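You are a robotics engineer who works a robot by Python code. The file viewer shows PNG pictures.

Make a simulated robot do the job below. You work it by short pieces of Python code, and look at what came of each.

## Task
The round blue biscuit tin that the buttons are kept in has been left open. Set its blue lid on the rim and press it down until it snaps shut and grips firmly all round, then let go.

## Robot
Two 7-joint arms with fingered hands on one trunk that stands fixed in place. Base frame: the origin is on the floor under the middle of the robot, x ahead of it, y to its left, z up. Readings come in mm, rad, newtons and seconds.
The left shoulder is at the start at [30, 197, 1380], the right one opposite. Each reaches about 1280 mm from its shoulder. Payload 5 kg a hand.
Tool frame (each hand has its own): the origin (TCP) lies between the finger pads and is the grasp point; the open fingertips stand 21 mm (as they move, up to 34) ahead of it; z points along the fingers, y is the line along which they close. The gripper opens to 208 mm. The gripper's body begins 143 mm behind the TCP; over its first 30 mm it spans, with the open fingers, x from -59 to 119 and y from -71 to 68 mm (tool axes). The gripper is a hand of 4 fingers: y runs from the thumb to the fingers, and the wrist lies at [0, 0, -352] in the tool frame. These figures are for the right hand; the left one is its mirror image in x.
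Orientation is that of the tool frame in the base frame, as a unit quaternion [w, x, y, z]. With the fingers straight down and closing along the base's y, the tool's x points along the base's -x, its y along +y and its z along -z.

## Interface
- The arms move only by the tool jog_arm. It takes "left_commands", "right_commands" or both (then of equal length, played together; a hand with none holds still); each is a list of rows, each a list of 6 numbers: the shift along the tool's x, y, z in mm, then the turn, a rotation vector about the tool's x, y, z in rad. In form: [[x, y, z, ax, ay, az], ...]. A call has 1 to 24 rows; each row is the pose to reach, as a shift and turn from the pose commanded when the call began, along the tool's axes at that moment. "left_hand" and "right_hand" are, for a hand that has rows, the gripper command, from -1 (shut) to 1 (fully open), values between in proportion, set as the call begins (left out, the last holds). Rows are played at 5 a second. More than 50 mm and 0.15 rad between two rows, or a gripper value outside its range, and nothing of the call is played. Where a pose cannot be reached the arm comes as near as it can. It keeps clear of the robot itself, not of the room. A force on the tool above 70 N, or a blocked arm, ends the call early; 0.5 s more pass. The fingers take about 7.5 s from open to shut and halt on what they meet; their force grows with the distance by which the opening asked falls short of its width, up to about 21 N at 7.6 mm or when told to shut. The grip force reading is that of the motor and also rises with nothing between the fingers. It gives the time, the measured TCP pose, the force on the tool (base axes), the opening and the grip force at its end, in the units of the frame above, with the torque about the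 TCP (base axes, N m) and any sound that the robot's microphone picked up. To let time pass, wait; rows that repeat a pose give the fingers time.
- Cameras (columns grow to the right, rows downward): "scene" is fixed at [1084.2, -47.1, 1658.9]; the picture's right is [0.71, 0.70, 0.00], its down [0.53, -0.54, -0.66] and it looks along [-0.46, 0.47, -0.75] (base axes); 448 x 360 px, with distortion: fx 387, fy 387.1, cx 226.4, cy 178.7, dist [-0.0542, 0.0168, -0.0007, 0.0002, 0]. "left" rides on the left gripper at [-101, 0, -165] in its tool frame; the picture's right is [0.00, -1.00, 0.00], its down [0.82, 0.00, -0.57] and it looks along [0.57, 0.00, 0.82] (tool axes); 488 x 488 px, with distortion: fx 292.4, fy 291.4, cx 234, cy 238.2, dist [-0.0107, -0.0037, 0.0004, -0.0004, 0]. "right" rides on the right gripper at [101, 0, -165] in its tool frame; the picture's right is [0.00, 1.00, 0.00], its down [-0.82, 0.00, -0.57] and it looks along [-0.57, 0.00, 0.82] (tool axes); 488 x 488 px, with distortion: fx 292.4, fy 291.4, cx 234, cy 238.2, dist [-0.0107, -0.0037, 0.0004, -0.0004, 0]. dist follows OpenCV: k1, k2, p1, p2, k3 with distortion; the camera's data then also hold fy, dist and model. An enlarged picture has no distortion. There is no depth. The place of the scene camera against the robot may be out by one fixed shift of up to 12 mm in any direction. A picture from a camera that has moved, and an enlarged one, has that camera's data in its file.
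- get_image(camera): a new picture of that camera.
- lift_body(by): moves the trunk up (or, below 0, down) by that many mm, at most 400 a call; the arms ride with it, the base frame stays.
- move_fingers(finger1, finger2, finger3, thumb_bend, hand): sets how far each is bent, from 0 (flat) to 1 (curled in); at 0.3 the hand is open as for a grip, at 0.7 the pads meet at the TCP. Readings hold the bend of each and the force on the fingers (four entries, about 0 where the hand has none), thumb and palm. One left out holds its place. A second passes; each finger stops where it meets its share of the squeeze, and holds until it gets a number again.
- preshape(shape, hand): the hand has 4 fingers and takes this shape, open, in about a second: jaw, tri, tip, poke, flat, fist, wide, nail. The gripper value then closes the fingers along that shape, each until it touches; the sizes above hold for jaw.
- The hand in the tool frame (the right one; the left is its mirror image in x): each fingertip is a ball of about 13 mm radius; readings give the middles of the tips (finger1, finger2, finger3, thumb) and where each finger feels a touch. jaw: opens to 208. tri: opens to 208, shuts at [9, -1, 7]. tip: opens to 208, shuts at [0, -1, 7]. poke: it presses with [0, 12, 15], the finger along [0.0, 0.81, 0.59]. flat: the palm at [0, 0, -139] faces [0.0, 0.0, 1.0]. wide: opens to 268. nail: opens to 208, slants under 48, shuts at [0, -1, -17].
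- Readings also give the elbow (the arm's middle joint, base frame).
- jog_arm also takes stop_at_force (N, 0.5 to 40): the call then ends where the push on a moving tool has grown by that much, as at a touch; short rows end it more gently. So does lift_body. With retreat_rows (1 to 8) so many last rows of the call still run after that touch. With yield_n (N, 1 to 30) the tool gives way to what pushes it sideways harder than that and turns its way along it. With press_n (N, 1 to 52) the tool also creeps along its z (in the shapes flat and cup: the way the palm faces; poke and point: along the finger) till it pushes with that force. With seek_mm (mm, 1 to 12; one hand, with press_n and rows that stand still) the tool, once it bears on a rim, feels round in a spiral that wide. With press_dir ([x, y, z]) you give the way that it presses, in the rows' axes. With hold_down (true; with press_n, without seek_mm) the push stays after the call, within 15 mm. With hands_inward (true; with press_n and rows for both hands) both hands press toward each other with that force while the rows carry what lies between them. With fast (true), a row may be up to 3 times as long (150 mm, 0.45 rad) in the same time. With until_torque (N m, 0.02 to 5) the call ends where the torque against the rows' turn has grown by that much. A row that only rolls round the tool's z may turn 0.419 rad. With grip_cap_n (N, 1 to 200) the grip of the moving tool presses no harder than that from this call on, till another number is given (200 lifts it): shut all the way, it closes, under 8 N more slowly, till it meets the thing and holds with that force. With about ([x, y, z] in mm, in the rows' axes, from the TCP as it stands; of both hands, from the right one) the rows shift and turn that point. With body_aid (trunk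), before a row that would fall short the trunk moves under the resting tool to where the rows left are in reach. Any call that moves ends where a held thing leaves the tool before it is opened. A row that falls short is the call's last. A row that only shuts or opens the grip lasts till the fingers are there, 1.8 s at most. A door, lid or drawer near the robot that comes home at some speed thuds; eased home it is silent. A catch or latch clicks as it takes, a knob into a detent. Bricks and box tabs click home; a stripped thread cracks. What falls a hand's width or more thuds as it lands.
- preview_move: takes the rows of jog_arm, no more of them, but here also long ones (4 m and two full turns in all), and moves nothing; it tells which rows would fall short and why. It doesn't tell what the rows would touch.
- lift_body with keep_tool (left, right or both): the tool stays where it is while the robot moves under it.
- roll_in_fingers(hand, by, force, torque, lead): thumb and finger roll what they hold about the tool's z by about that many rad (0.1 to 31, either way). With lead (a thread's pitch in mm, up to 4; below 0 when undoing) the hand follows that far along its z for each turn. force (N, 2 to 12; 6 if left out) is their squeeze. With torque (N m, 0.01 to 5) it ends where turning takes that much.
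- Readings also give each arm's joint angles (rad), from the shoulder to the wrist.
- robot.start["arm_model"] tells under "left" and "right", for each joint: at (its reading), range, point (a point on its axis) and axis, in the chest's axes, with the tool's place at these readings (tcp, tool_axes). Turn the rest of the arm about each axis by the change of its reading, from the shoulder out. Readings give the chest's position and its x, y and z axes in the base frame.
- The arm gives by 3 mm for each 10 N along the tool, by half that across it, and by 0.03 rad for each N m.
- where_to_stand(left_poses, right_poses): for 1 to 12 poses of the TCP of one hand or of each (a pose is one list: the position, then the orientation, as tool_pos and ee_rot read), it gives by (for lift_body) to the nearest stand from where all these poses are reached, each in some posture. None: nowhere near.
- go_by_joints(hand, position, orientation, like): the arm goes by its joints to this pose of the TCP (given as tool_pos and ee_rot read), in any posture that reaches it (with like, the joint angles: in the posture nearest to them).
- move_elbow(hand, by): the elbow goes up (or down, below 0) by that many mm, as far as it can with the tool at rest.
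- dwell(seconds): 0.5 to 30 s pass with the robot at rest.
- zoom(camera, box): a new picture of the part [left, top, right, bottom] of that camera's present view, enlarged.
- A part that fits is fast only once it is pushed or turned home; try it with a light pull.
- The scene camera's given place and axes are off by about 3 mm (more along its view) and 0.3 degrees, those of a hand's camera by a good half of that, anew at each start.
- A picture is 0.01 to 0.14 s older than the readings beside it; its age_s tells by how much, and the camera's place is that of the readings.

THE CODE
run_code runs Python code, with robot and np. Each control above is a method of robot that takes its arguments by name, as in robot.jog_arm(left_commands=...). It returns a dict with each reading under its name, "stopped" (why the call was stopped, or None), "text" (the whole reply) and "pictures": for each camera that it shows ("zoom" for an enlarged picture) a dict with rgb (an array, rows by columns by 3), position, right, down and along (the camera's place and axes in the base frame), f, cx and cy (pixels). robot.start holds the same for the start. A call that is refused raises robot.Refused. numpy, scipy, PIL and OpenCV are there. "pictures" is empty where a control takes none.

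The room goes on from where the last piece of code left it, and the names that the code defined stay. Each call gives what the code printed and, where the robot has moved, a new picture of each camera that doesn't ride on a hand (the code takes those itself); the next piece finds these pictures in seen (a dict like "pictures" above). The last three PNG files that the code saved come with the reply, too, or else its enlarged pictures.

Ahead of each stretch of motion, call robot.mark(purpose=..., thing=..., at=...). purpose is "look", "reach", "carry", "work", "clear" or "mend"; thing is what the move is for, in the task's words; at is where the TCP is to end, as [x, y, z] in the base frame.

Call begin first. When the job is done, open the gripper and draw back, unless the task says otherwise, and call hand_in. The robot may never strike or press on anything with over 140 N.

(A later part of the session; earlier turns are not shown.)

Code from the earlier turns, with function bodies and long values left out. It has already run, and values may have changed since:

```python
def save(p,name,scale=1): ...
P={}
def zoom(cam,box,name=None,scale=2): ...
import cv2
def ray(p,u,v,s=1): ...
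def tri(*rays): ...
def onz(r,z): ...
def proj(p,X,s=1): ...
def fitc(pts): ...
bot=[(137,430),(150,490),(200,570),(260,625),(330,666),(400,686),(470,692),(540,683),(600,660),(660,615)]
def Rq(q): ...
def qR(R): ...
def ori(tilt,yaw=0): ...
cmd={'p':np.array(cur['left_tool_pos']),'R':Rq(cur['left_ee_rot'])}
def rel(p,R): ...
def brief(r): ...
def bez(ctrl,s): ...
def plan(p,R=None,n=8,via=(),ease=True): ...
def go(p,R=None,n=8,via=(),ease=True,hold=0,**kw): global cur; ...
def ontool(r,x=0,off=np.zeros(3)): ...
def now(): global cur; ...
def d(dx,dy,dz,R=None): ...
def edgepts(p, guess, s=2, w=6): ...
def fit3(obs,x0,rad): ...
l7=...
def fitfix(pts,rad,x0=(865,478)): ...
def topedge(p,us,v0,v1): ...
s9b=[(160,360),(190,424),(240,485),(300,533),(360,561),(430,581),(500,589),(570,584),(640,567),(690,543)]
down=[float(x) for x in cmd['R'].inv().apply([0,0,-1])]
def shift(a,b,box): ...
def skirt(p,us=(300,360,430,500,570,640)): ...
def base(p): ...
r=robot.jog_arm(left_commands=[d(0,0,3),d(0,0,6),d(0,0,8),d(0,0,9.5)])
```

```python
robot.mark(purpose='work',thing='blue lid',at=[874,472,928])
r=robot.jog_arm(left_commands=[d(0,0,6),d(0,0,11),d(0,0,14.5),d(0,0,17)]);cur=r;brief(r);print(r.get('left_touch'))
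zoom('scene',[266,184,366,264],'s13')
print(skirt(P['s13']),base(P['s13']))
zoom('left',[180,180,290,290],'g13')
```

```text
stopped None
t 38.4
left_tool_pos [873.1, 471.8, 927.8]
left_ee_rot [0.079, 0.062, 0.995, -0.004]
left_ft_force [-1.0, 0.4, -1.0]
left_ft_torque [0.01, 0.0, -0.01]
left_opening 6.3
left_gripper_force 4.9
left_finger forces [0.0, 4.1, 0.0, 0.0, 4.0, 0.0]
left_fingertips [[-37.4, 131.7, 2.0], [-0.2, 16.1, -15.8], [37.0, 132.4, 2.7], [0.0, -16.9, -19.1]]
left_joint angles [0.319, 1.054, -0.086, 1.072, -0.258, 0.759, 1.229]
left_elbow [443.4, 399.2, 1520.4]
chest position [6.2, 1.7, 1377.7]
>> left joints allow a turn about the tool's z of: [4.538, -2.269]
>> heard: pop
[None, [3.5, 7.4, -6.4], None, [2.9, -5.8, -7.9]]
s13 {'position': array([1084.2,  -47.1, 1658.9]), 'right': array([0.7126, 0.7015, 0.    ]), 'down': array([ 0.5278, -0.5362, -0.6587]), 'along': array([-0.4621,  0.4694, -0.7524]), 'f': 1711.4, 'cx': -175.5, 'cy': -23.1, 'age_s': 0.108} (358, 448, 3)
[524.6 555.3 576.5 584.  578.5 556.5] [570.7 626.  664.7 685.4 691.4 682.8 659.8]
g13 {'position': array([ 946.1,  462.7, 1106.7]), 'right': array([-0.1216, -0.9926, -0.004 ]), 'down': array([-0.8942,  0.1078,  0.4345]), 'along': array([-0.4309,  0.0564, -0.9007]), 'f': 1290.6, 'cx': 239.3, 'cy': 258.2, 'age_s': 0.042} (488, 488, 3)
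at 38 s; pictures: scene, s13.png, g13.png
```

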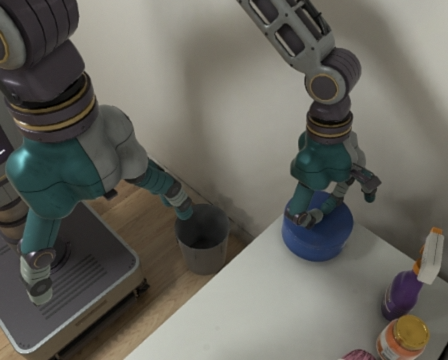

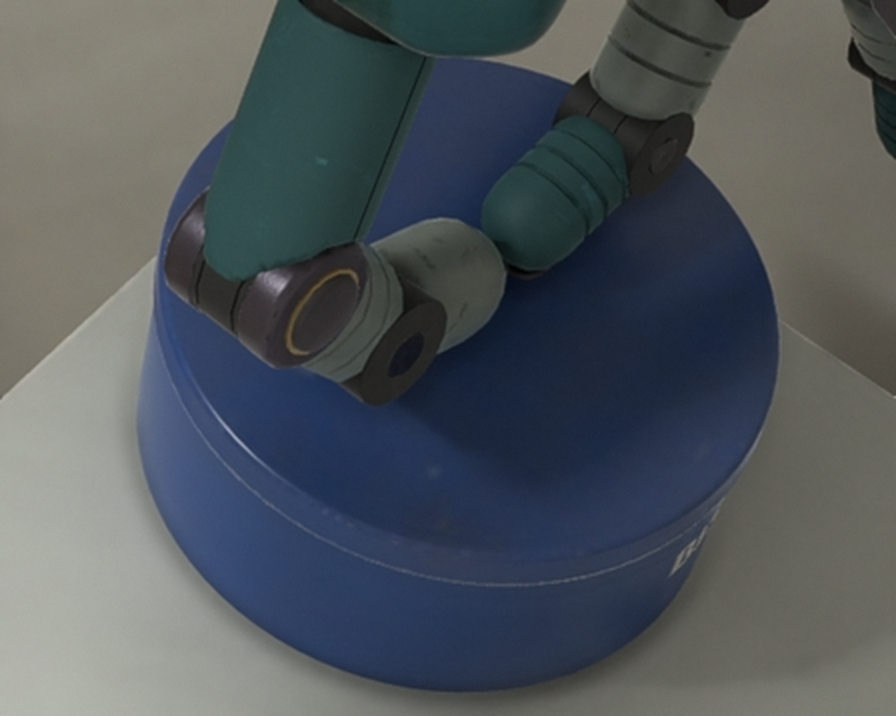

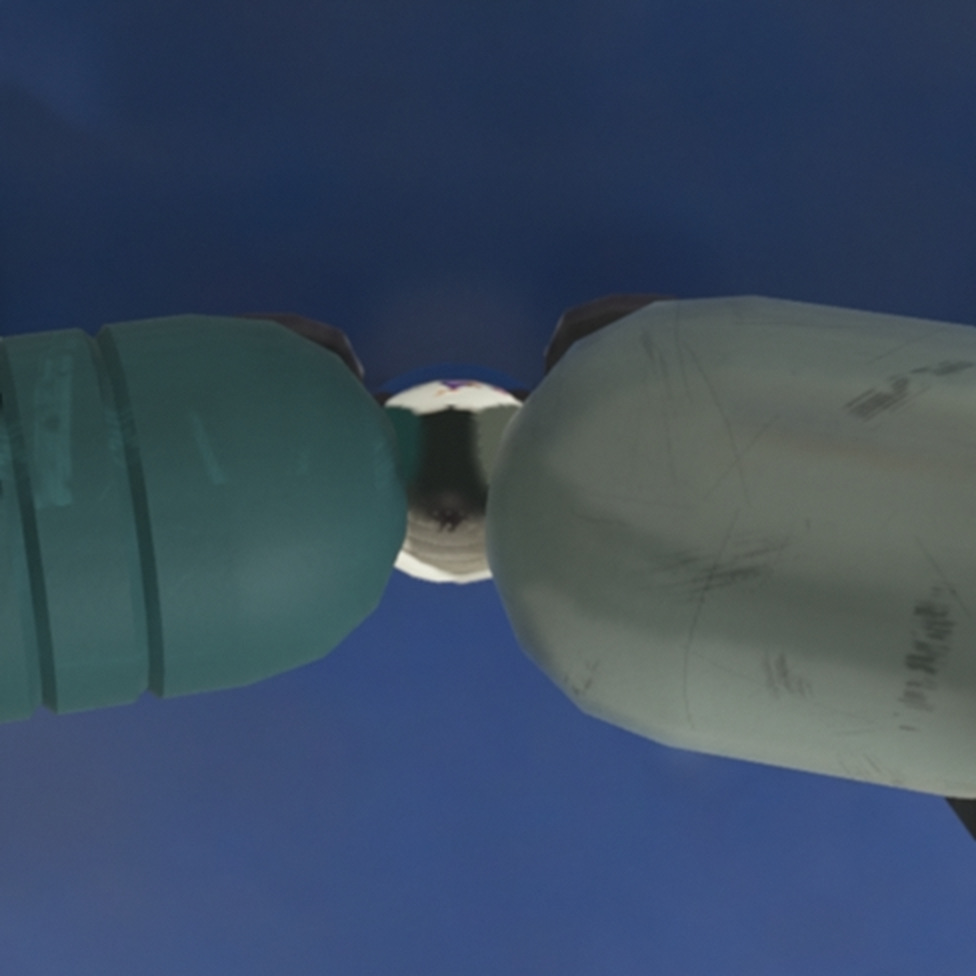

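```python
cmd['p']=np.array([873.3,472.2,927.8])
robot.mark(purpose='mend',thing='blue lid',at=[873,472,952])
r=go(cmd['p']+[0,0,24],n=4);print(r.get('left_touch'))
P['l14']=robot.get_image(camera='left')['pictures']['left']
print('left lid',fit3([(ray(P['l14'],*q,2),0) for q in edgepts(P['l14'],np.array(l7)+[0,3],w=5)],[866,478,940],80.3))
zoom('scene',[266,184,366,264],'s14')
zoom('left',[165,70,325,130],'e14')
zoom('left',[180,180,290,290],'g14')
print(base(P['s14']))
```

```text
stopped None
t 39.6
left_tool_pos [873.9, 472.4, 952.7]
left_ee_rot [0.079, 0.063, 0.995, -0.004]
left_ft_force [0.3, -0.6, -0.6]
left_ft_torque [-0.02, -0.04, -0.01]
left_opening 6.3
left_gripper_force 4.6
left_finger forces [0.0, 4.1, 0.0, 0.0, 3.9, 0.0]
left_fingertips [[-37.4, 131.7, 2.0], [-0.2, 16.1, -15.8], [37.0, 132.4, 2.7], [0.0, -16.9, -19.1]]
left_joint angles [0.309, 1.023, -0.087, 1.082, -0.255, 0.782, 1.229]
left_elbow [438.4, 395.7, 1531.7]
chest position [6.5, 1.9, 1377.7]
>> left joints allow a turn about the tool's z of: [4.538, -2.269]
[None, [2.8, 6.9, -6.9], None, [3.7, -5.7, -8.1]]
left lid (array([868.2, 475.1, 946.1]), array([ 0.1, -0.7]), 0.08)
s14 {'position': array([1084.2,  -47.1, 1658.9]), 'right': array([0.7126, 0.7015, 0.    ]), 'down': array([ 0.5278, -0.5362, -0.6587]), 'along': array([-0.4621,  0.4694, -0.7524]), 'f': 1711.4, 'cx': -175.5, 'cy': -23.1, 'age_s': 0.089} (358, 448, 3)
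e14 {'position': array([ 946.2,  462.9, 1130. ]), 'right': array([-0.1202, -0.9927, -0.0025]), 'down': array([-0.8946,  0.1072,  0.4339]), 'along': array([-0.4304,  0.0544, -0.901 ]), 'f': 886.9, 'cx': 210.0, 'cy': 666.4, 'age_s': 0.023} (488, 488, 3)
g14 {'position': array([ 946.2,  462.9, 1130. ]), 'right': array([-0.1202, -0.9927, -0.0025]), 'down': array([-0.8946,  0.1072,  0.4339]), 'along': array([-0.4304,  0.0544, -0.901 ]), 'f': 1290.6, 'cx': 239.3, 'cy': 258.2, 'age_s': 0.023} (488, 488, 3)
[570.8 625.9 664.9 685.  691.2 682.5 659.6]
at 40 s; pictures: scene, s14.png, e14.png, g14.png
```

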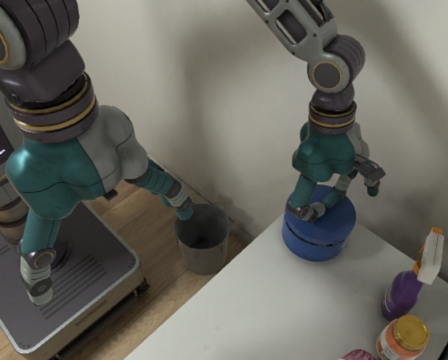

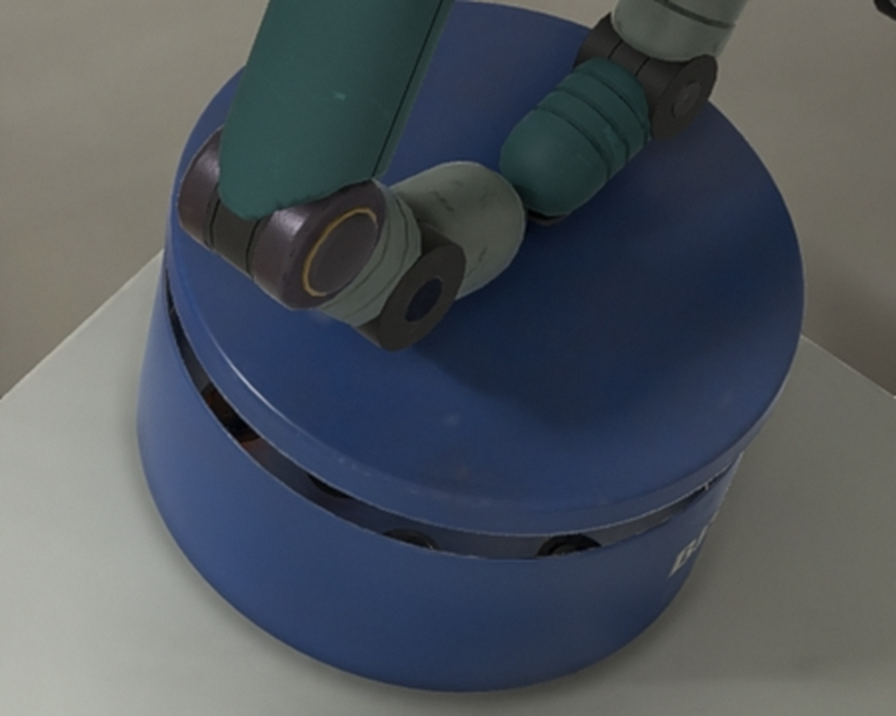

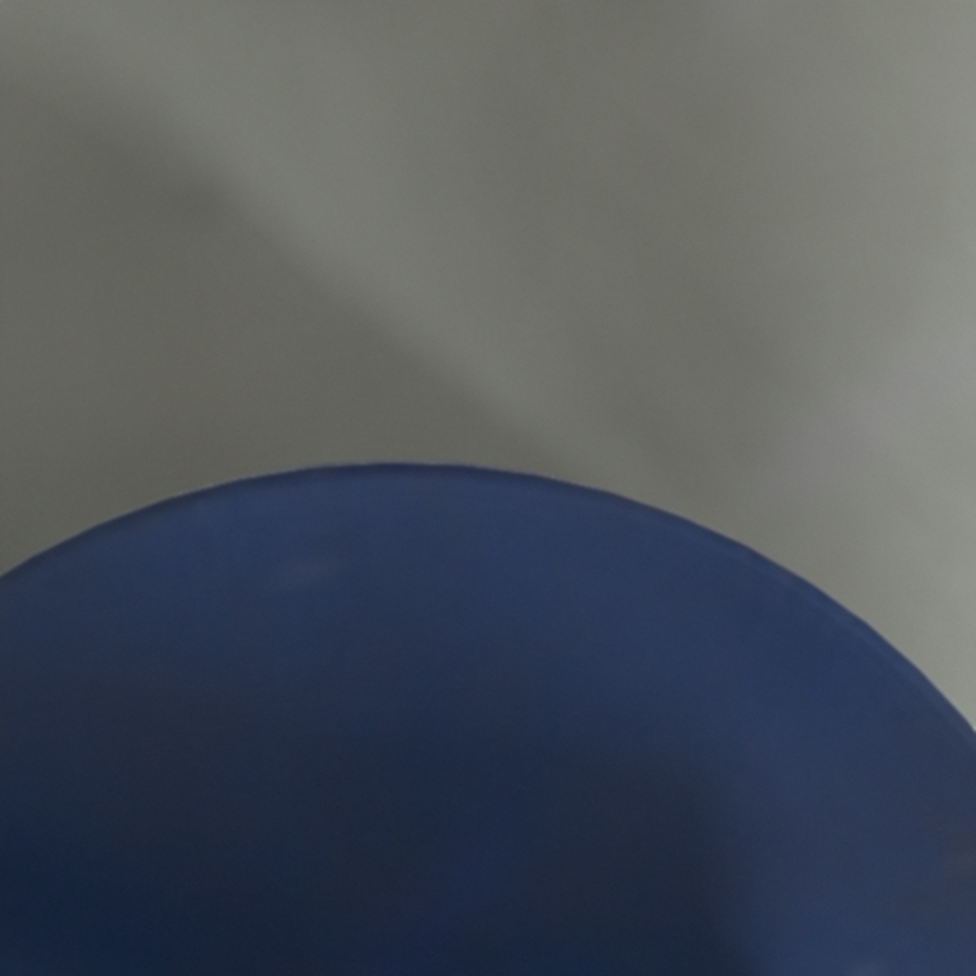

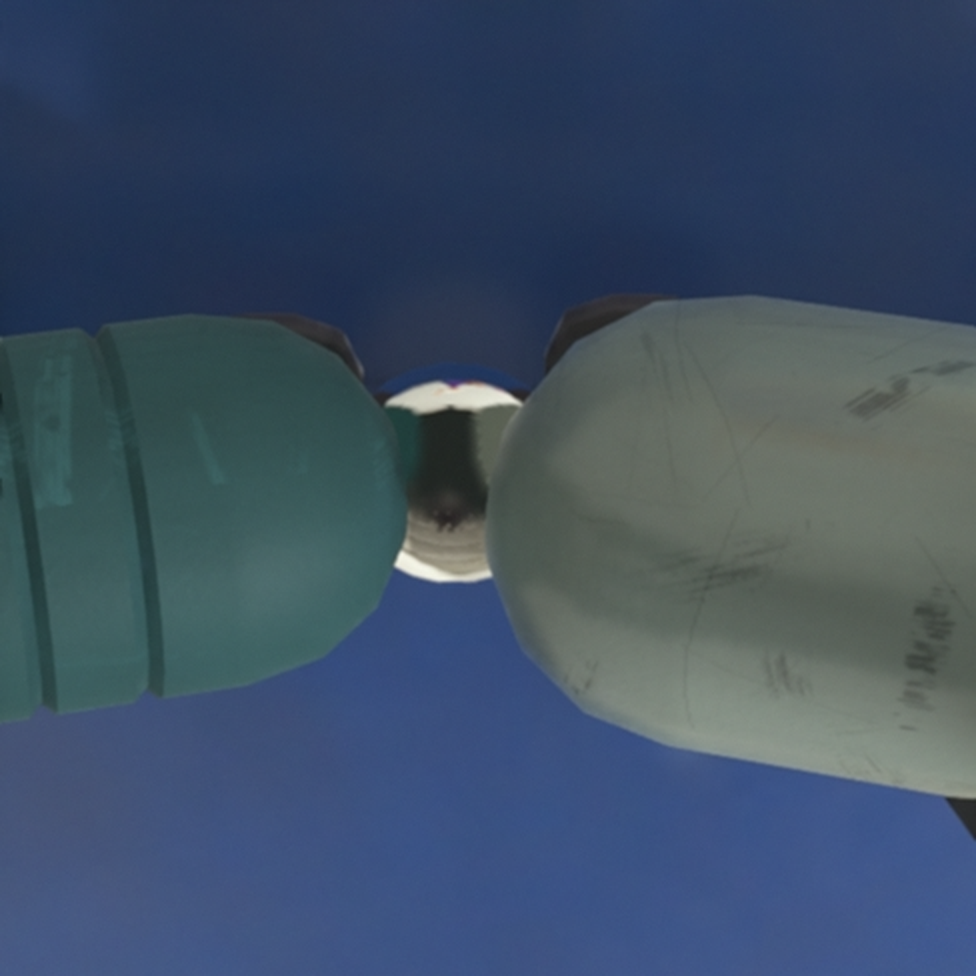

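```python
s14t=[(176,175),(205,112),(240,68),(470,2),(560,20),(720,115),(775,185),(803,280)]
s14b=[(172,305),(200,368),(250,428),(310,475),(380,511),(450,530),(520,535),(600,527),(670,503),(730,465)]
ep=edgepts(P['s14'],s14t+s14b,w=3)[:8]
for z in [940,942,944]: print('top',z,fitc([onz(ray(P['s14'],*q,2),z) for q in ep]))
for z in [926,929,932]: print('bottom',z,fitc([onz(ray(P['s14'],*q,2),z) for q in s14b]))
for n in ['s9','s10','s11','s13']:
    pts=[(165,222),(195,167),(222,133),(540,84),(700,185),(750,252),(775,342)]
    print(n,[fitc([onz(ray(P[n],*q,2),z) for q in edgepts(P[n],pts+s9b,w=4)[:7]]) for z in [916,918]])
for n in ['tin_s','s9','s10','s11','s13','s14']:
    print(n,'tin base',fitc([onz(ray(P[n],*q,2),849) for q in edgepts(P[n],bot+[(450,100)]*3,w=5)[:10]]))
```

```text
top 940 (array([866.2, 484.5,  81. ]), 0.23)
top 942 (array([866.9, 483. ,  80.8]), 0.23)
top 944 (array([867.5, 481.6,  80.5]), 0.23)
bottom 926 (array([866. , 483.7,  81.4]), 0.32)
bottom 929 (array([866.8, 481.5,  81.1]), 0.32)
bottom 932 (array([867.7, 479.4,  80.7]), 0.32)
s9 [(array([866.6, 481.5,  80.9]), 0.11), (array([867.1, 480.1,  80.7]), 0.11)]
s10 [(array([867. , 481. ,  80.7]), 0.06), (array([867.6, 479.6,  80.5]), 0.06)]
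s11 [(array([867.1, 481.1,  80.7]), 0.04), (array([867.7, 479.7,  80.5]), 0.04)]
s13 [(array([866.5, 482.5,  81.1]), 0.22), (array([867.1, 481.1,  80.9]), 0.22)]
tin_s tin base (array([866.6, 480.9,  79.1]), 0.06)
s9 tin base (array([866.8, 481. ,  79.2]), 0.04)
s10 tin base (array([867.1, 480.9,  79.1]), 0.05)
s11 tin base (array([867.2, 480.9,  79.1]), 0.05)
s13 tin base (array([866.8, 481.2,  79.1]), 0.06)
s14 tin base (array([866.8, 481.2,  79.2]), 0.04)
at 40 s; pictures: none, as the robot has not moved
```

```python
robot.mark(purpose='carry',thing='blue lid',at=[873,472,926])
rows=[d(-0.3,-0.2,-z) for z in [5,10,14,18,21.5,24,25.5]]
r=robot.jog_arm(left_commands=rows,stop_at_force=4);cur=r;brief(r)
zoom('scene',[266,184,366,264],'s15');print(skirt(P['s15']),base(P['s15']))
if r['left_tool_pos'][2]<929:
    robot.mark(purpose='work',thing='blue lid',at=[873,472,919])
    r=robot.jog_arm(left_commands=[[0,0,0,0,0,0]]*10,press_n=40,press_dir=down);cur=r;brief(r);print(r.get('left_touch'))
    zoom('scene',[266,184,366,264],'s16');print(skirt(P['s16']),base(P['s16']))
```

```text
stopped None
t 41.4
left_tool_pos [873.2, 472.5, 926.6]
left_ee_rot [0.079, 0.063, 0.995, -0.004]
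left_ft_force [0.1, -0.5, -0.4]
left_ft_torque [-0.04, -0.02, 0.01]
left_opening 6.3
left_gripper_force 4.8
left_finger forces [0.1, 4.2, 0.0, 0.0, 3.8, 0.1]
left_fingertips [[-37.4, 131.7, 2.0], [-0.2, 16.1, -15.8], [37.0, 132.4, 2.7], [0.0, -16.9, -19.1]]
left_joint angles [0.318, 1.056, -0.091, 1.072, -0.251, 0.757, 1.223]
left_elbow [442.1, 397.3, 1518.4]
chest position [6.4, 1.8, 1377.7]
>> left joints allow a turn about the tool's z of: [4.538, -2.269]
s15 {'position': array([1084.2,  -47.1, 1658.9]), 'right': array([0.7126, 0.7015, 0.    ]), 'down': array([ 0.5278, -0.5362, -0.6587]), 'along': array([-0.4621,  0.4694, -0.7524]), 'f': 1711.4, 'cx': -175.5, 'cy': -23.1, 'age_s': 0.103} (358, 448, 3)
[524.5 555.2 575.4 582.9 577.  555.2] [570.8 625.9 664.8 685.1 691.5 682.1 659.7]
stopped None
t 43.5
left_tool_pos [874.1, 472.8, 920.3]
left_ee_rot [0.084, 0.063, 0.995, -0.001]
left_ft_force [-8.0, -2.9, 38.5]
left_ft_torque [0.06, 0.11, 0.03]
left_opening 14.9
left_gripper_force 5.4
left_finger forces [0.0, 19.8, 0.0, 0.0, 25.9, 0.0]
left_fingertips [[-37.4, 131.7, 2.0], [-0.1, 16.2, -20.2], [37.0, 132.4, 2.7], [0.1, -17.4, -23.3]]
left_joint angles [0.321, 1.079, -0.094, 1.049, -0.248, 0.75, 1.222]
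left_elbow [446.4, 394.8, 1506.1]
chest position [2.2, 0.9, 1377.7]
>> left joints allow a turn about the tool's z of: [4.538, -2.269]
>> heard: snap
[None, [3.2, 7.0, -15.0], None, [3.0, -5.4, -15.4]]
s16 {'position': array([1084.2,  -47.1, 1658.9]), 'right': array([0.7126, 0.7015, 0.    ]), 'down': array([ 0.5278, -0.5362, -0.6587]), 'along': array([-0.4621,  0.4694, -0.7524]), 'f': 1711.4, 'cx': -175.5, 'cy': -23.1, 'age_s': 0.116} (358, 448, 3)
[529.1 559.4 580.3 588.1 582.  559.9] [570.7 625.8 664.8 685.4 691.4 682.5 660. ]
at 44 s; pictures: scene, s15.png, s16.png
```

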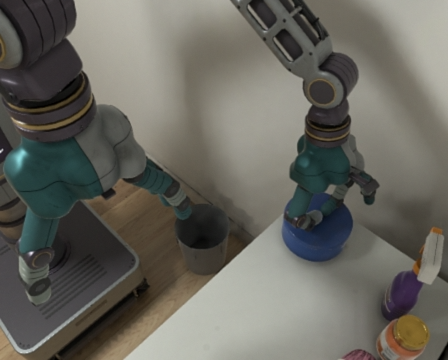

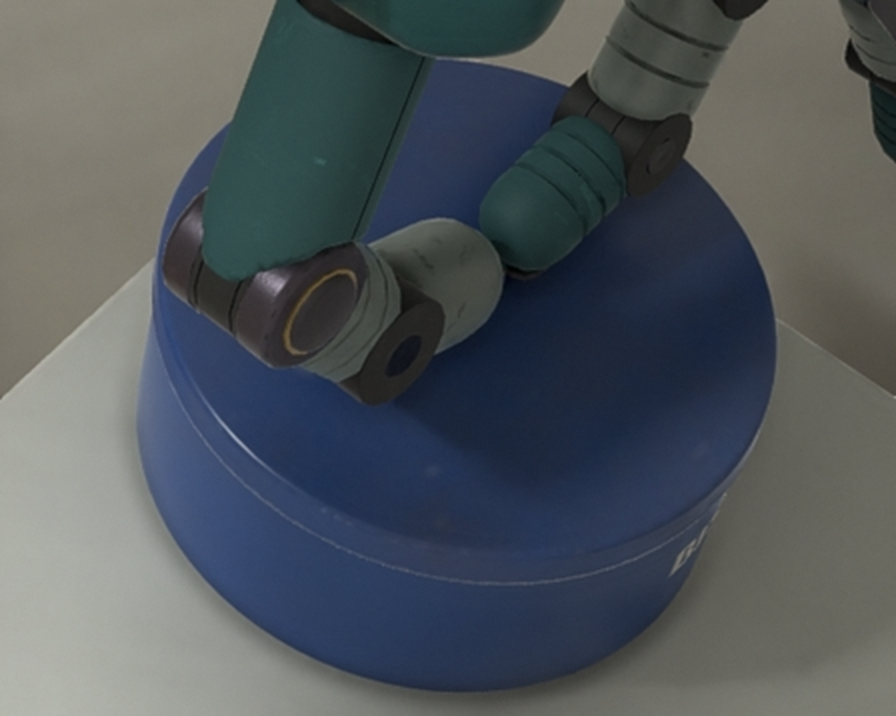

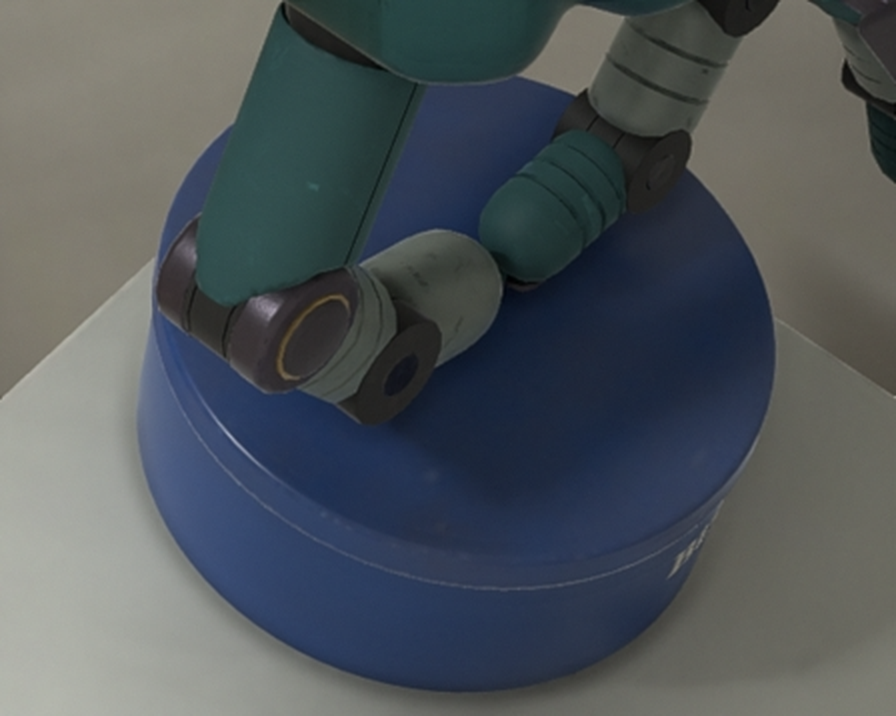

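```python
robot.mark(purpose='work',thing='blue lid',at=[873,472,929])
r=robot.jog_arm(left_commands=[d(0,0,z) for z in [6,13,19,23,25.5,27.5,29]]);cur=r;brief(r);print(r.get('left_touch'))
zoom('scene',[266,184,366,264],'s17')
print(skirt(P['s17']),base(P['s17']))
zoom('left',[180,180,290,290],'g17')
```

```text
stopped None
t 45.2
left_tool_pos [873.1, 473.6, 927.6]
left_ee_rot [0.079, 0.063, 0.995, -0.003]
left_ft_force [-0.8, -0.3, 0.1]
left_ft_torque [0.0, 0.05, -0.03]
left_opening 6.6
left_gripper_force 5.4
left_finger forces [0.1, 4.2, 0.0, 0.1, 3.6, 0.0]
left_fingertips [[-37.4, 131.7, 2.0], [0.1, 16.5, -15.8], [37.0, 132.4, 2.7], [0.2, -16.1, -18.6]]
left_joint angles [0.314, 1.056, -0.098, 1.068, -0.244, 0.761, 1.22]
left_elbow [444.3, 393.8, 1518.1]
chest position [7.1, 1.6, 1377.6]
>> left joints allow a turn about the tool's z of: [4.538, -2.269]
>> heard: pop
[None, [2.5, 6.6, -7.3], None, [3.3, -7.1, -8.5]]
s17 {'position': array([1084.2,  -47.1, 1658.9]), 'right': array([0.7126, 0.7015, 0.    ]), 'down': array([ 0.5278, -0.5362, -0.6587]), 'along': array([-0.4621,  0.4694, -0.7524]), 'f': 1711.4, 'cx': -175.5, 'cy': -23.1, 'age_s': 0.079} (358, 448, 3)
[523.1 553.8 574.4 582.4 576.3 554.2] [570.4 624.9 663.3 683.4 689.2 680.1 658.1]
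g17 {'position': array([ 947.2,  462.2, 1106.4]), 'right': array([-0.1219, -0.9925, -0.0037]), 'down': array([-0.8942,  0.1082,  0.4345]), 'along': array([-0.4308,  0.0564, -0.9007]), 'f': 1290.6, 'cx': 239.3, 'cy': 258.2, 'age_s': 0.046} (488, 488, 3)
at 45 s; pictures: scene, s17.png, g17.png
```

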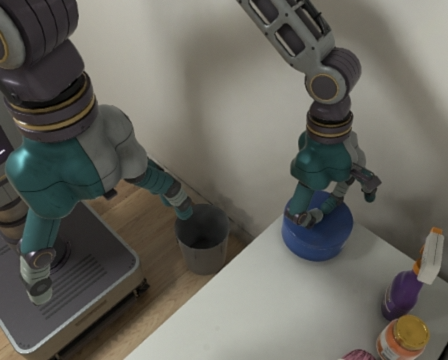

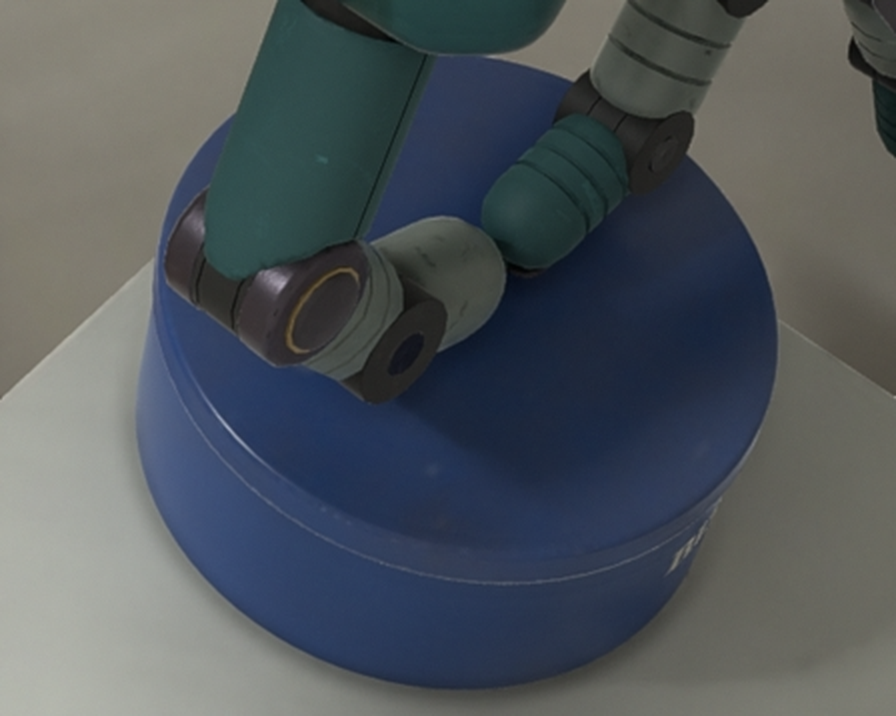

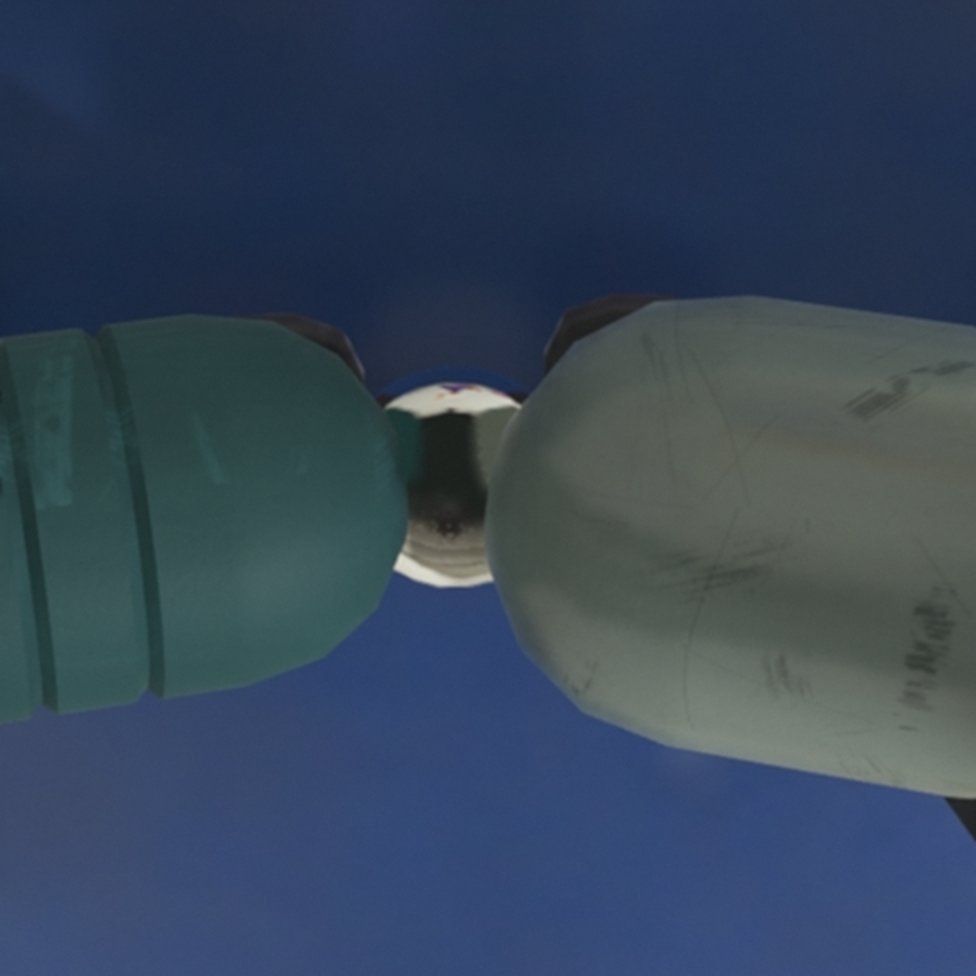

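```python
print('tin base',fitc([onz(ray(P['s17'],*q,2),849) for q in edgepts(P['s17'],bot+[(450,100)]*3,w=5)[:10]]))
for z in [902,904,906]: print('seated skirt',z,fitfix([onz(ray(P['s16'],u+0.5,v+0.5,2),z) for u,v in zip((300,360,430,500,570,640),skirt(P['s16']))],81.0))
cmd['p']=np.array([873.3,472.5,928.0])
robot.mark(purpose='mend',thing='blue lid',at=[873,472,953])
r=go(cmd['p']+[0,0,25],n=4);print(r.get('left_touch'))
P['l18']=robot.get_image(camera='left')['pictures']['left']
print('left lid',fit3([(ray(P['l18'],*q,2),0) for q in edgepts(P['l18'],np.array(l7)+[0,3],w=5)],[866,478,940],80.3))
zoom('scene',[266,184,366,264],'s18')
print('tin base',fitc([onz(ray(P['s18'],*q,2),849) for q in edgepts(P['s18'],bot+[(450,100)]*3,w=5)[:10]]))
ep=edgepts(P['s18'],[q for q in s14t if q[1]>10]+s14b,w=4)[:7]
for z in [944,946,948]: print('top',z,fitc([onz(ray(P['s18'],*q,2),z) for q in ep]))
zoom('right',[440,130,488,200],'r18')
```

```text
tin base (array([866.2, 481.5,  79.1]), 0.07)
seated skirt 902 (array([866.5, 483. ]), 0.03)
seated skirt 904 (array([866.9, 481.7]), 0.04)
seated skirt 906 (array([867.3, 480.5]), 0.05)
stopped None
t 46.4
left_tool_pos [872.5, 472.9, 952.9]
left_ee_rot [0.08, 0.063, 0.995, -0.003]
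left_ft_force [0.2, -0.4, -0.4]
left_ft_torque [0.0, -0.05, 0.01]
left_opening 6.6
left_gripper_force 4.9
left_finger forces [0.0, 4.0, 0.0, 0.0, 3.5, 0.0]
left_fingertips [[-37.4, 131.7, 2.0], [0.1, 16.5, -15.8], [37.0, 132.4, 2.7], [0.2, -16.1, -18.6]]
left_joint angles [0.302, 1.019, -0.099, 1.086, -0.241, 0.78, 1.222]
left_elbow [436.4, 395.3, 1536.8]
chest position [7.2, 1.6, 1377.6]
>> left joints allow a turn about the tool's z of: [4.538, -2.269]
[None, [3.1, 6.5, -6.1], None, [2.5, -5.7, -8.0]]
left lid (array([867.7, 475.7, 946.9]), array([ 0.3, -0.6]), 0.1)
s18 {'position': array([1084.2,  -47.1, 1658.9]), 'right': array([0.7126, 0.7015, 0.    ]), 'down': array([ 0.5278, -0.5362, -0.6587]), 'along': array([-0.4621,  0.4694, -0.7524]), 'f': 1711.4, 'cx': -175.5, 'cy': -23.1, 'age_s': 0.077} (358, 448, 3)
tin base (array([866.6, 481.3,  79.1]), 0.03)
top 944 (array([865.7, 485. ,  78.9]), 1.21)
top 946 (array([866.4, 483.6,  78.7]), 1.21)
top 948 (array([867. , 482.1,  78.5]), 1.21)
r18 {'position': array([ 633.2,   54.9, 1317.4]), 'right': array([ 5.3e-03,  1.0e+00, -5.0e-04]), 'down': array([ 0.8208, -0.004 ,  0.5712]), 'along': array([ 0.5712, -0.0034, -0.8208]), 'f': 1995.0, 'cx': -1299.5, 'cy': 751.9, 'age_s': 0.035} (488, 488, 3)
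at 46 s; pictures: scene, s18.png, r18.png
```

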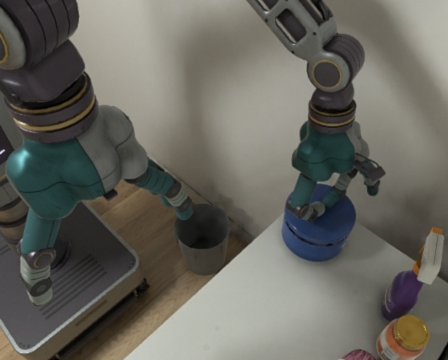

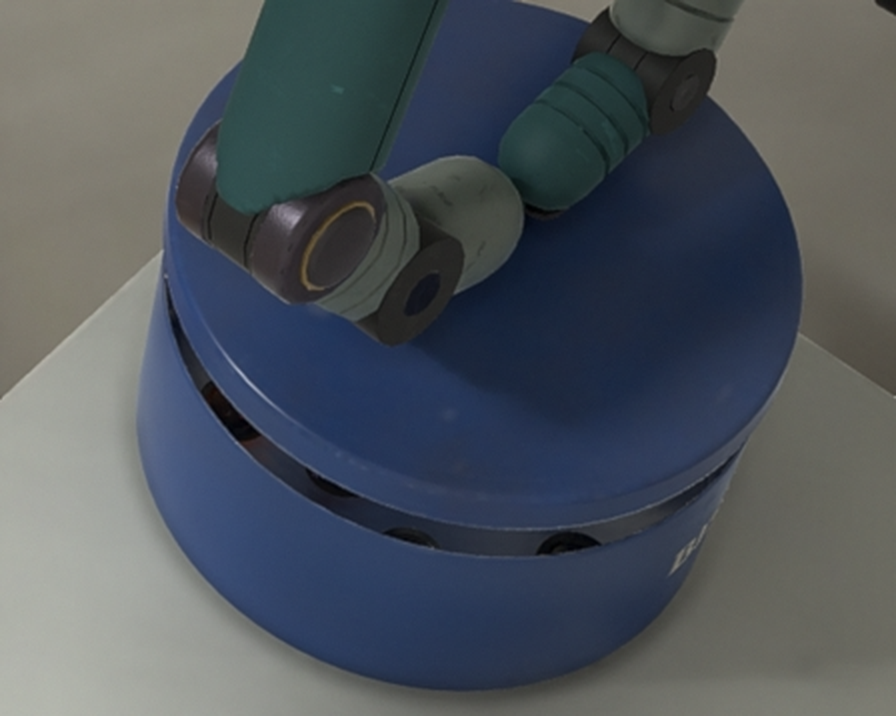

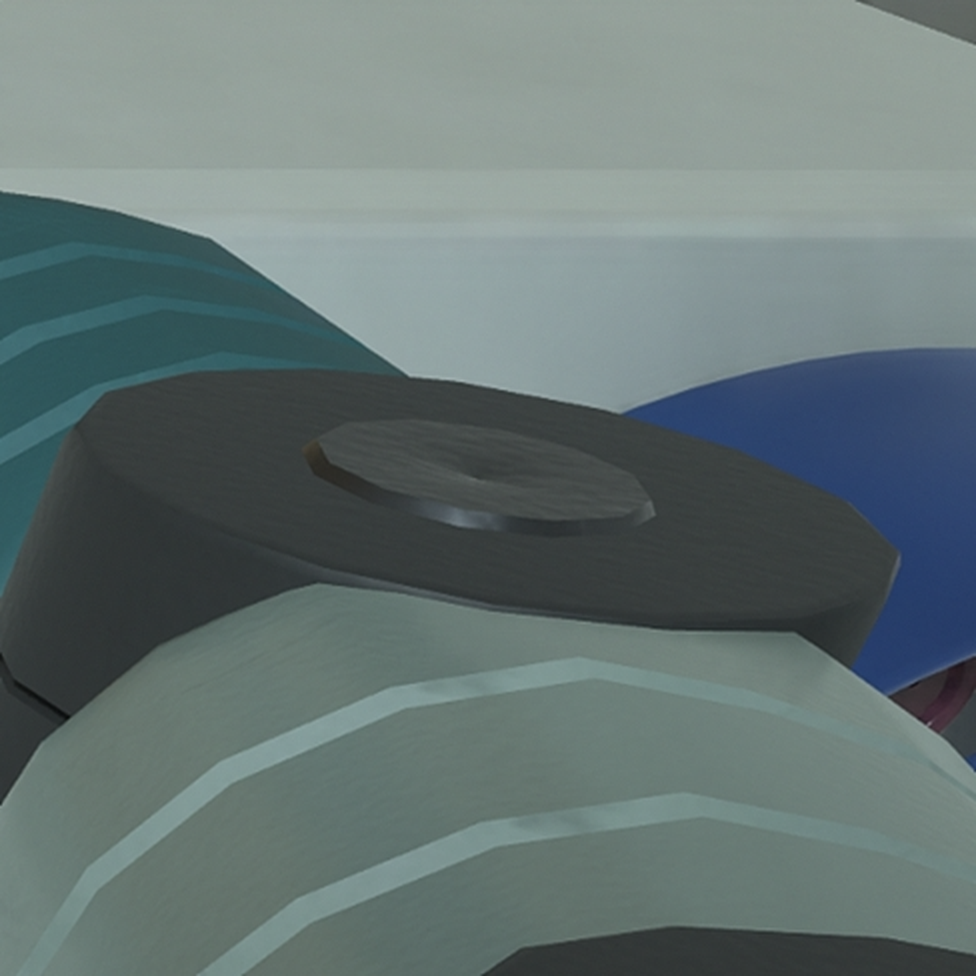

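```python
robot.mark(purpose='carry',thing='blue lid',at=[873,472,926])
rows=[d(0,0,-z) for z in [5,10,15,19,23,26,27.5]]
r=robot.jog_arm(left_commands=rows,stop_at_force=4);cur=r;brief(r)
zoom('scene',[266,184,366,264],'s19');print(skirt(P['s19']),base(P['s19']))
if r['left_tool_pos'][2]<929:
    robot.mark(purpose='work',thing='blue lid',at=[873,472,918])
    r=robot.jog_arm(left_commands=[[0,0,0,0,0,0]]*12,press_n=50,press_dir=down);cur=r;brief(r);print(r.get('left_touch'))
    zoom('scene',[266,184,366,264],'s20');print(skirt(P['s20']),base(P['s20']))
    print(r['text'])
```

```text
stopped None
t 48.7
left_tool_pos [873.8, 472.8, 925.4]
left_ee_rot [0.079, 0.064, 0.995, -0.003]
left_ft_force [1.1, 1.0, 3.3]
left_ft_torque [0.0, 0.04, -0.02]
left_opening 6.7
left_gripper_force 5.3
left_finger forces [0.0, 4.6, 0.1, 0.1, 4.0, 0.0]
left_fingertips [[-37.4, 131.7, 2.0], [0.1, 16.5, -15.8], [37.0, 132.4, 2.7], [0.2, -16.1, -18.6]]
left_joint angles [0.312, 1.058, -0.103, 1.07, -0.237, 0.756, 1.216]
left_elbow [447.0, 395.4, 1516.8]
chest position [7.2, 1.6, 1377.7]
>> left joints allow a turn about the tool's z of: [4.538, -2.269]
s19 {'position': array([1084.2,  -47.1, 1658.9]), 'right': array([0.7126, 0.7015, 0.    ]), 'down': array([ 0.5278, -0.5362, -0.6587]), 'along': array([-0.4621,  0.4694, -0.7524]), 'f': 1711.4, 'cx': -175.5, 'cy': -23.1, 'age_s': 0.106} (358, 448, 3)
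[526.1 556.  576.4 584.  577.8 555.2] [570.6 625.5 663.7 684.3 690.6 681.2 659.1]
stopped None
t 51.3
left_tool_pos [876.5, 469.7, 915.2]
left_ee_rot [0.083, 0.062, 0.995, 0.0]
left_ft_force [-5.8, -2.6, 48.3]
left_ft_torque [0.08, 0.23, 0.04]
left_opening 17.8
left_gripper_force 5.6
left_finger forces [0.1, 25.5, 0.0, 0.0, 29.3, 0.0]
left_fingertips [[-37.4, 131.7, 2.0], [0.7, 16.6, -21.3], [37.0, 132.4, 2.7], [-0.3, -16.5, -23.2]]
left_joint angles [0.314, 1.089, -0.108, 1.038, -0.234, 0.75, 1.215]
left_elbow [451.4, 389.6, 1504.0]
chest position [2.5, -0.0, 1378.7]
>> left joints allow a turn about the tool's z of: [4.538, -2.269]
>> heard: snap
[None, [4.5, 9.5, -15.6], None, [4.1, -5.6, -16.4]]
s20 {'position': array([1084.2,  -47.1, 1658.9]), 'right': array([0.7126, 0.7015, 0.    ]), 'down': array([ 0.5278, -0.5362, -0.6587]), 'along': array([-0.4621,  0.4694, -0.7524]), 'f': 1711.4, 'cx': -175.5, 'cy': -23.1, 'age_s': 0.101} (358, 448, 3)
[528.1 558.3 579.2 587.2 581.1 559.1] [570.6 625.6 664.2 684.7 690.9 682.2 659.7]
t: 51.3
left_tool_pos: [876.5, 469.7, 915.2]
left_ee_rot: [0.083, 0.062, 0.995, 0.0]
left_ft_force: [-5.8, -2.6, 48.3]
left_mean force: [-5.18, -1.27, 36.19]
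left_ft_torque: [0.08, 0.23, 0.04]
left_opening: 17.8
left_gripper_force: 5.6
left_shape: nail
left_bend: [0.21, 0.74, 0.21, 0.89]
left_finger forces: [0.1, 25.5, 0.0, 0.0, 29.3, 0.0]
left_fingertips: [[-37.4, 131.7, 2.0], [0.7, 16.6, -21.3], [37.0, 132.4, 2.7], [-0.3, -16.5, -23.2]]
left_touch: [-, [4.5, 9.5, -15.6], -, [4.1, -5.6, -16.4]]
left_joint angles: [0.314, 1.089, -0.108, 1.038, -0.234, 0.75, 1.215]
left_elbow: [451.4, 389.6, 1504.0]
right_tool_pos: [731.4, 52.5, 1153.8]
right_ee_rot: [0.0, -0.001, 1.0, 0.0]
right_ft_force: [-0.3, -0.1, 0.1]
right_mean force: [0.19, 0.11, -0.07]
right_ft_torque: [0.0, 0.03, 0.01]
right_opening: 208.0
right_gripper_force: 0.2
right_shape: jaw
right_bend: [0.3, 0.3, 0.3, 0.3]
right_finger forces: [0.1, 0.1, 0.1, 0.0, 0.0, 0.1]
right_fingertips: [[37.6, 115.6, 9.1], [0.1, 115.8, 9.2], [-36.8, 116.2, 8.9], [0.6, -118.8, 6.2]]
right_joint angles: [-0.59, 0.873, -0.339, 1.419, -0.086, 1.004, -1.169]
right_elbow: [365.7, -97.9, 1709.2]
left joints allow a turn about the tool's z of: [4.538, -2.269]
trunk travel left (down, up): [-232.0, 258.0]
chest position: [2.5, -0.0, 1378.7]
chest axes: [[1.0, -0.0001, -0.0014], [0.0001, 1.0, 0.0001], [0.0014, -0.0001, 1.0]]
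heard: snap
at 51 s; pictures: scene, s19.png, s20.png
```

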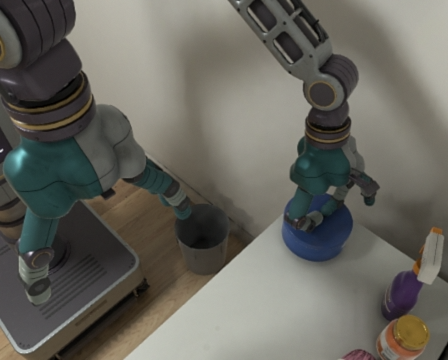

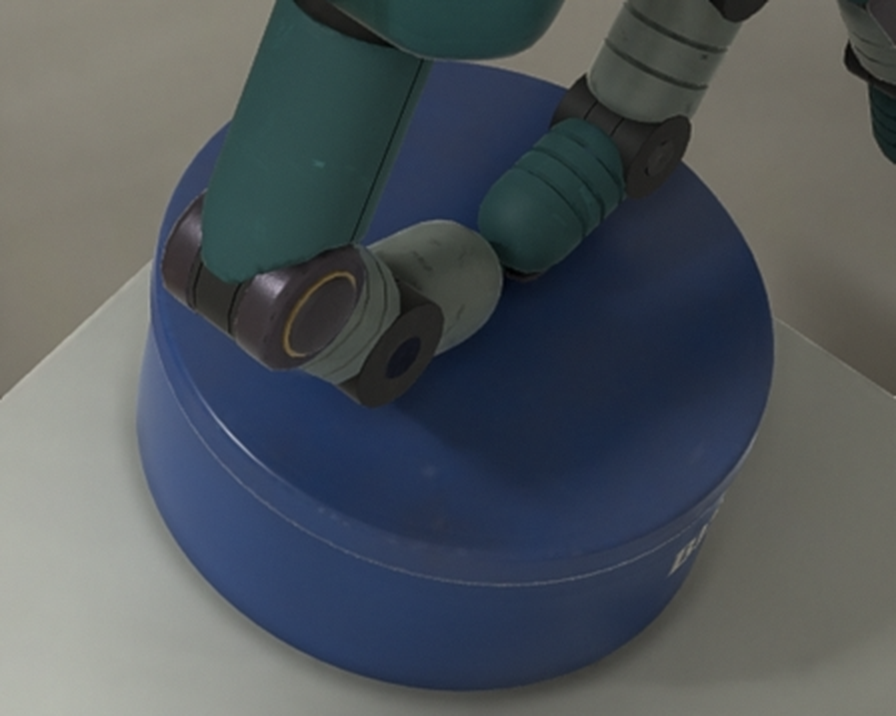

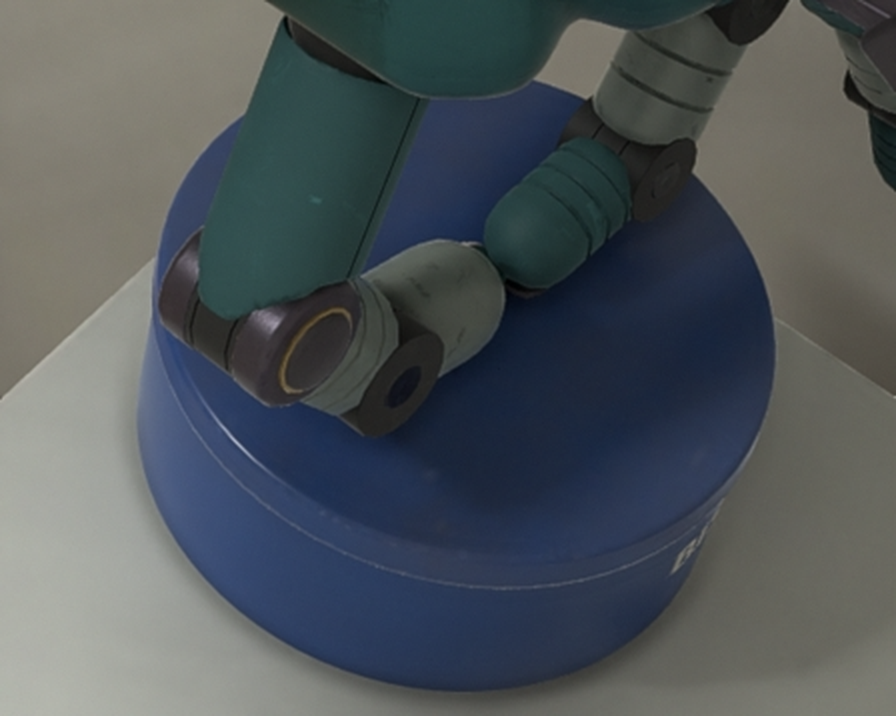

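```python
def step(dx,dy,dz,n=1,hold=2):
    global cur
    rows=[d(dx*(i+1)/n,dy*(i+1)/n,dz*(i+1)/n) for i in range(n)];rows+=[rows[-1]]*hold
    r=robot.jog_arm(left_commands=rows);cur=r
    p=robot.zoom(camera='scene',box=[266,184,366,264])['pictures']['zoom'];P['last']=p
    print(r['t'],r['left_tool_pos'],'F',r['left_ft_force'],'mean',r.get('left_mean force'),'T',r['left_ft_torque'],'open',r['left_opening'],'heard',r.get('heard'),r['stopped'],'\n   ',skirt(p),base(p)[2:6])
    return r
robot.mark(purpose='work',thing='blue lid',at=[874,472,926])
r=step(1.2,-0.6,26,n=5)
save(P['last'],'s21.png',2)
zoom('left',[180,180,290,290],'g21')
```

```text
52.8 [874.9, 472.2, 920.6] F [1.8, 1.0, 8.6] mean [1.36, 0.51, 8.39] T [0.04, 0.09, 0.01] open 9.2 heard None None 
    [527.7 558.3 579.4 587.1 581.  559. ] [664.2 684.9 690.9 681.8]
g21 {'position': array([ 948.3,  463.1, 1099.1]), 'right': array([-0.1214, -0.9926, -0.0044]), 'down': array([-0.8949,  0.1075,  0.4332]), 'along': array([-0.4295,  0.0566, -0.9013]), 'f': 1290.6, 'cx': 239.3, 'cy': 258.2, 'age_s': 0.032} (488, 488, 3)
at 53 s; pictures: scene, s21.png, g21.png
```

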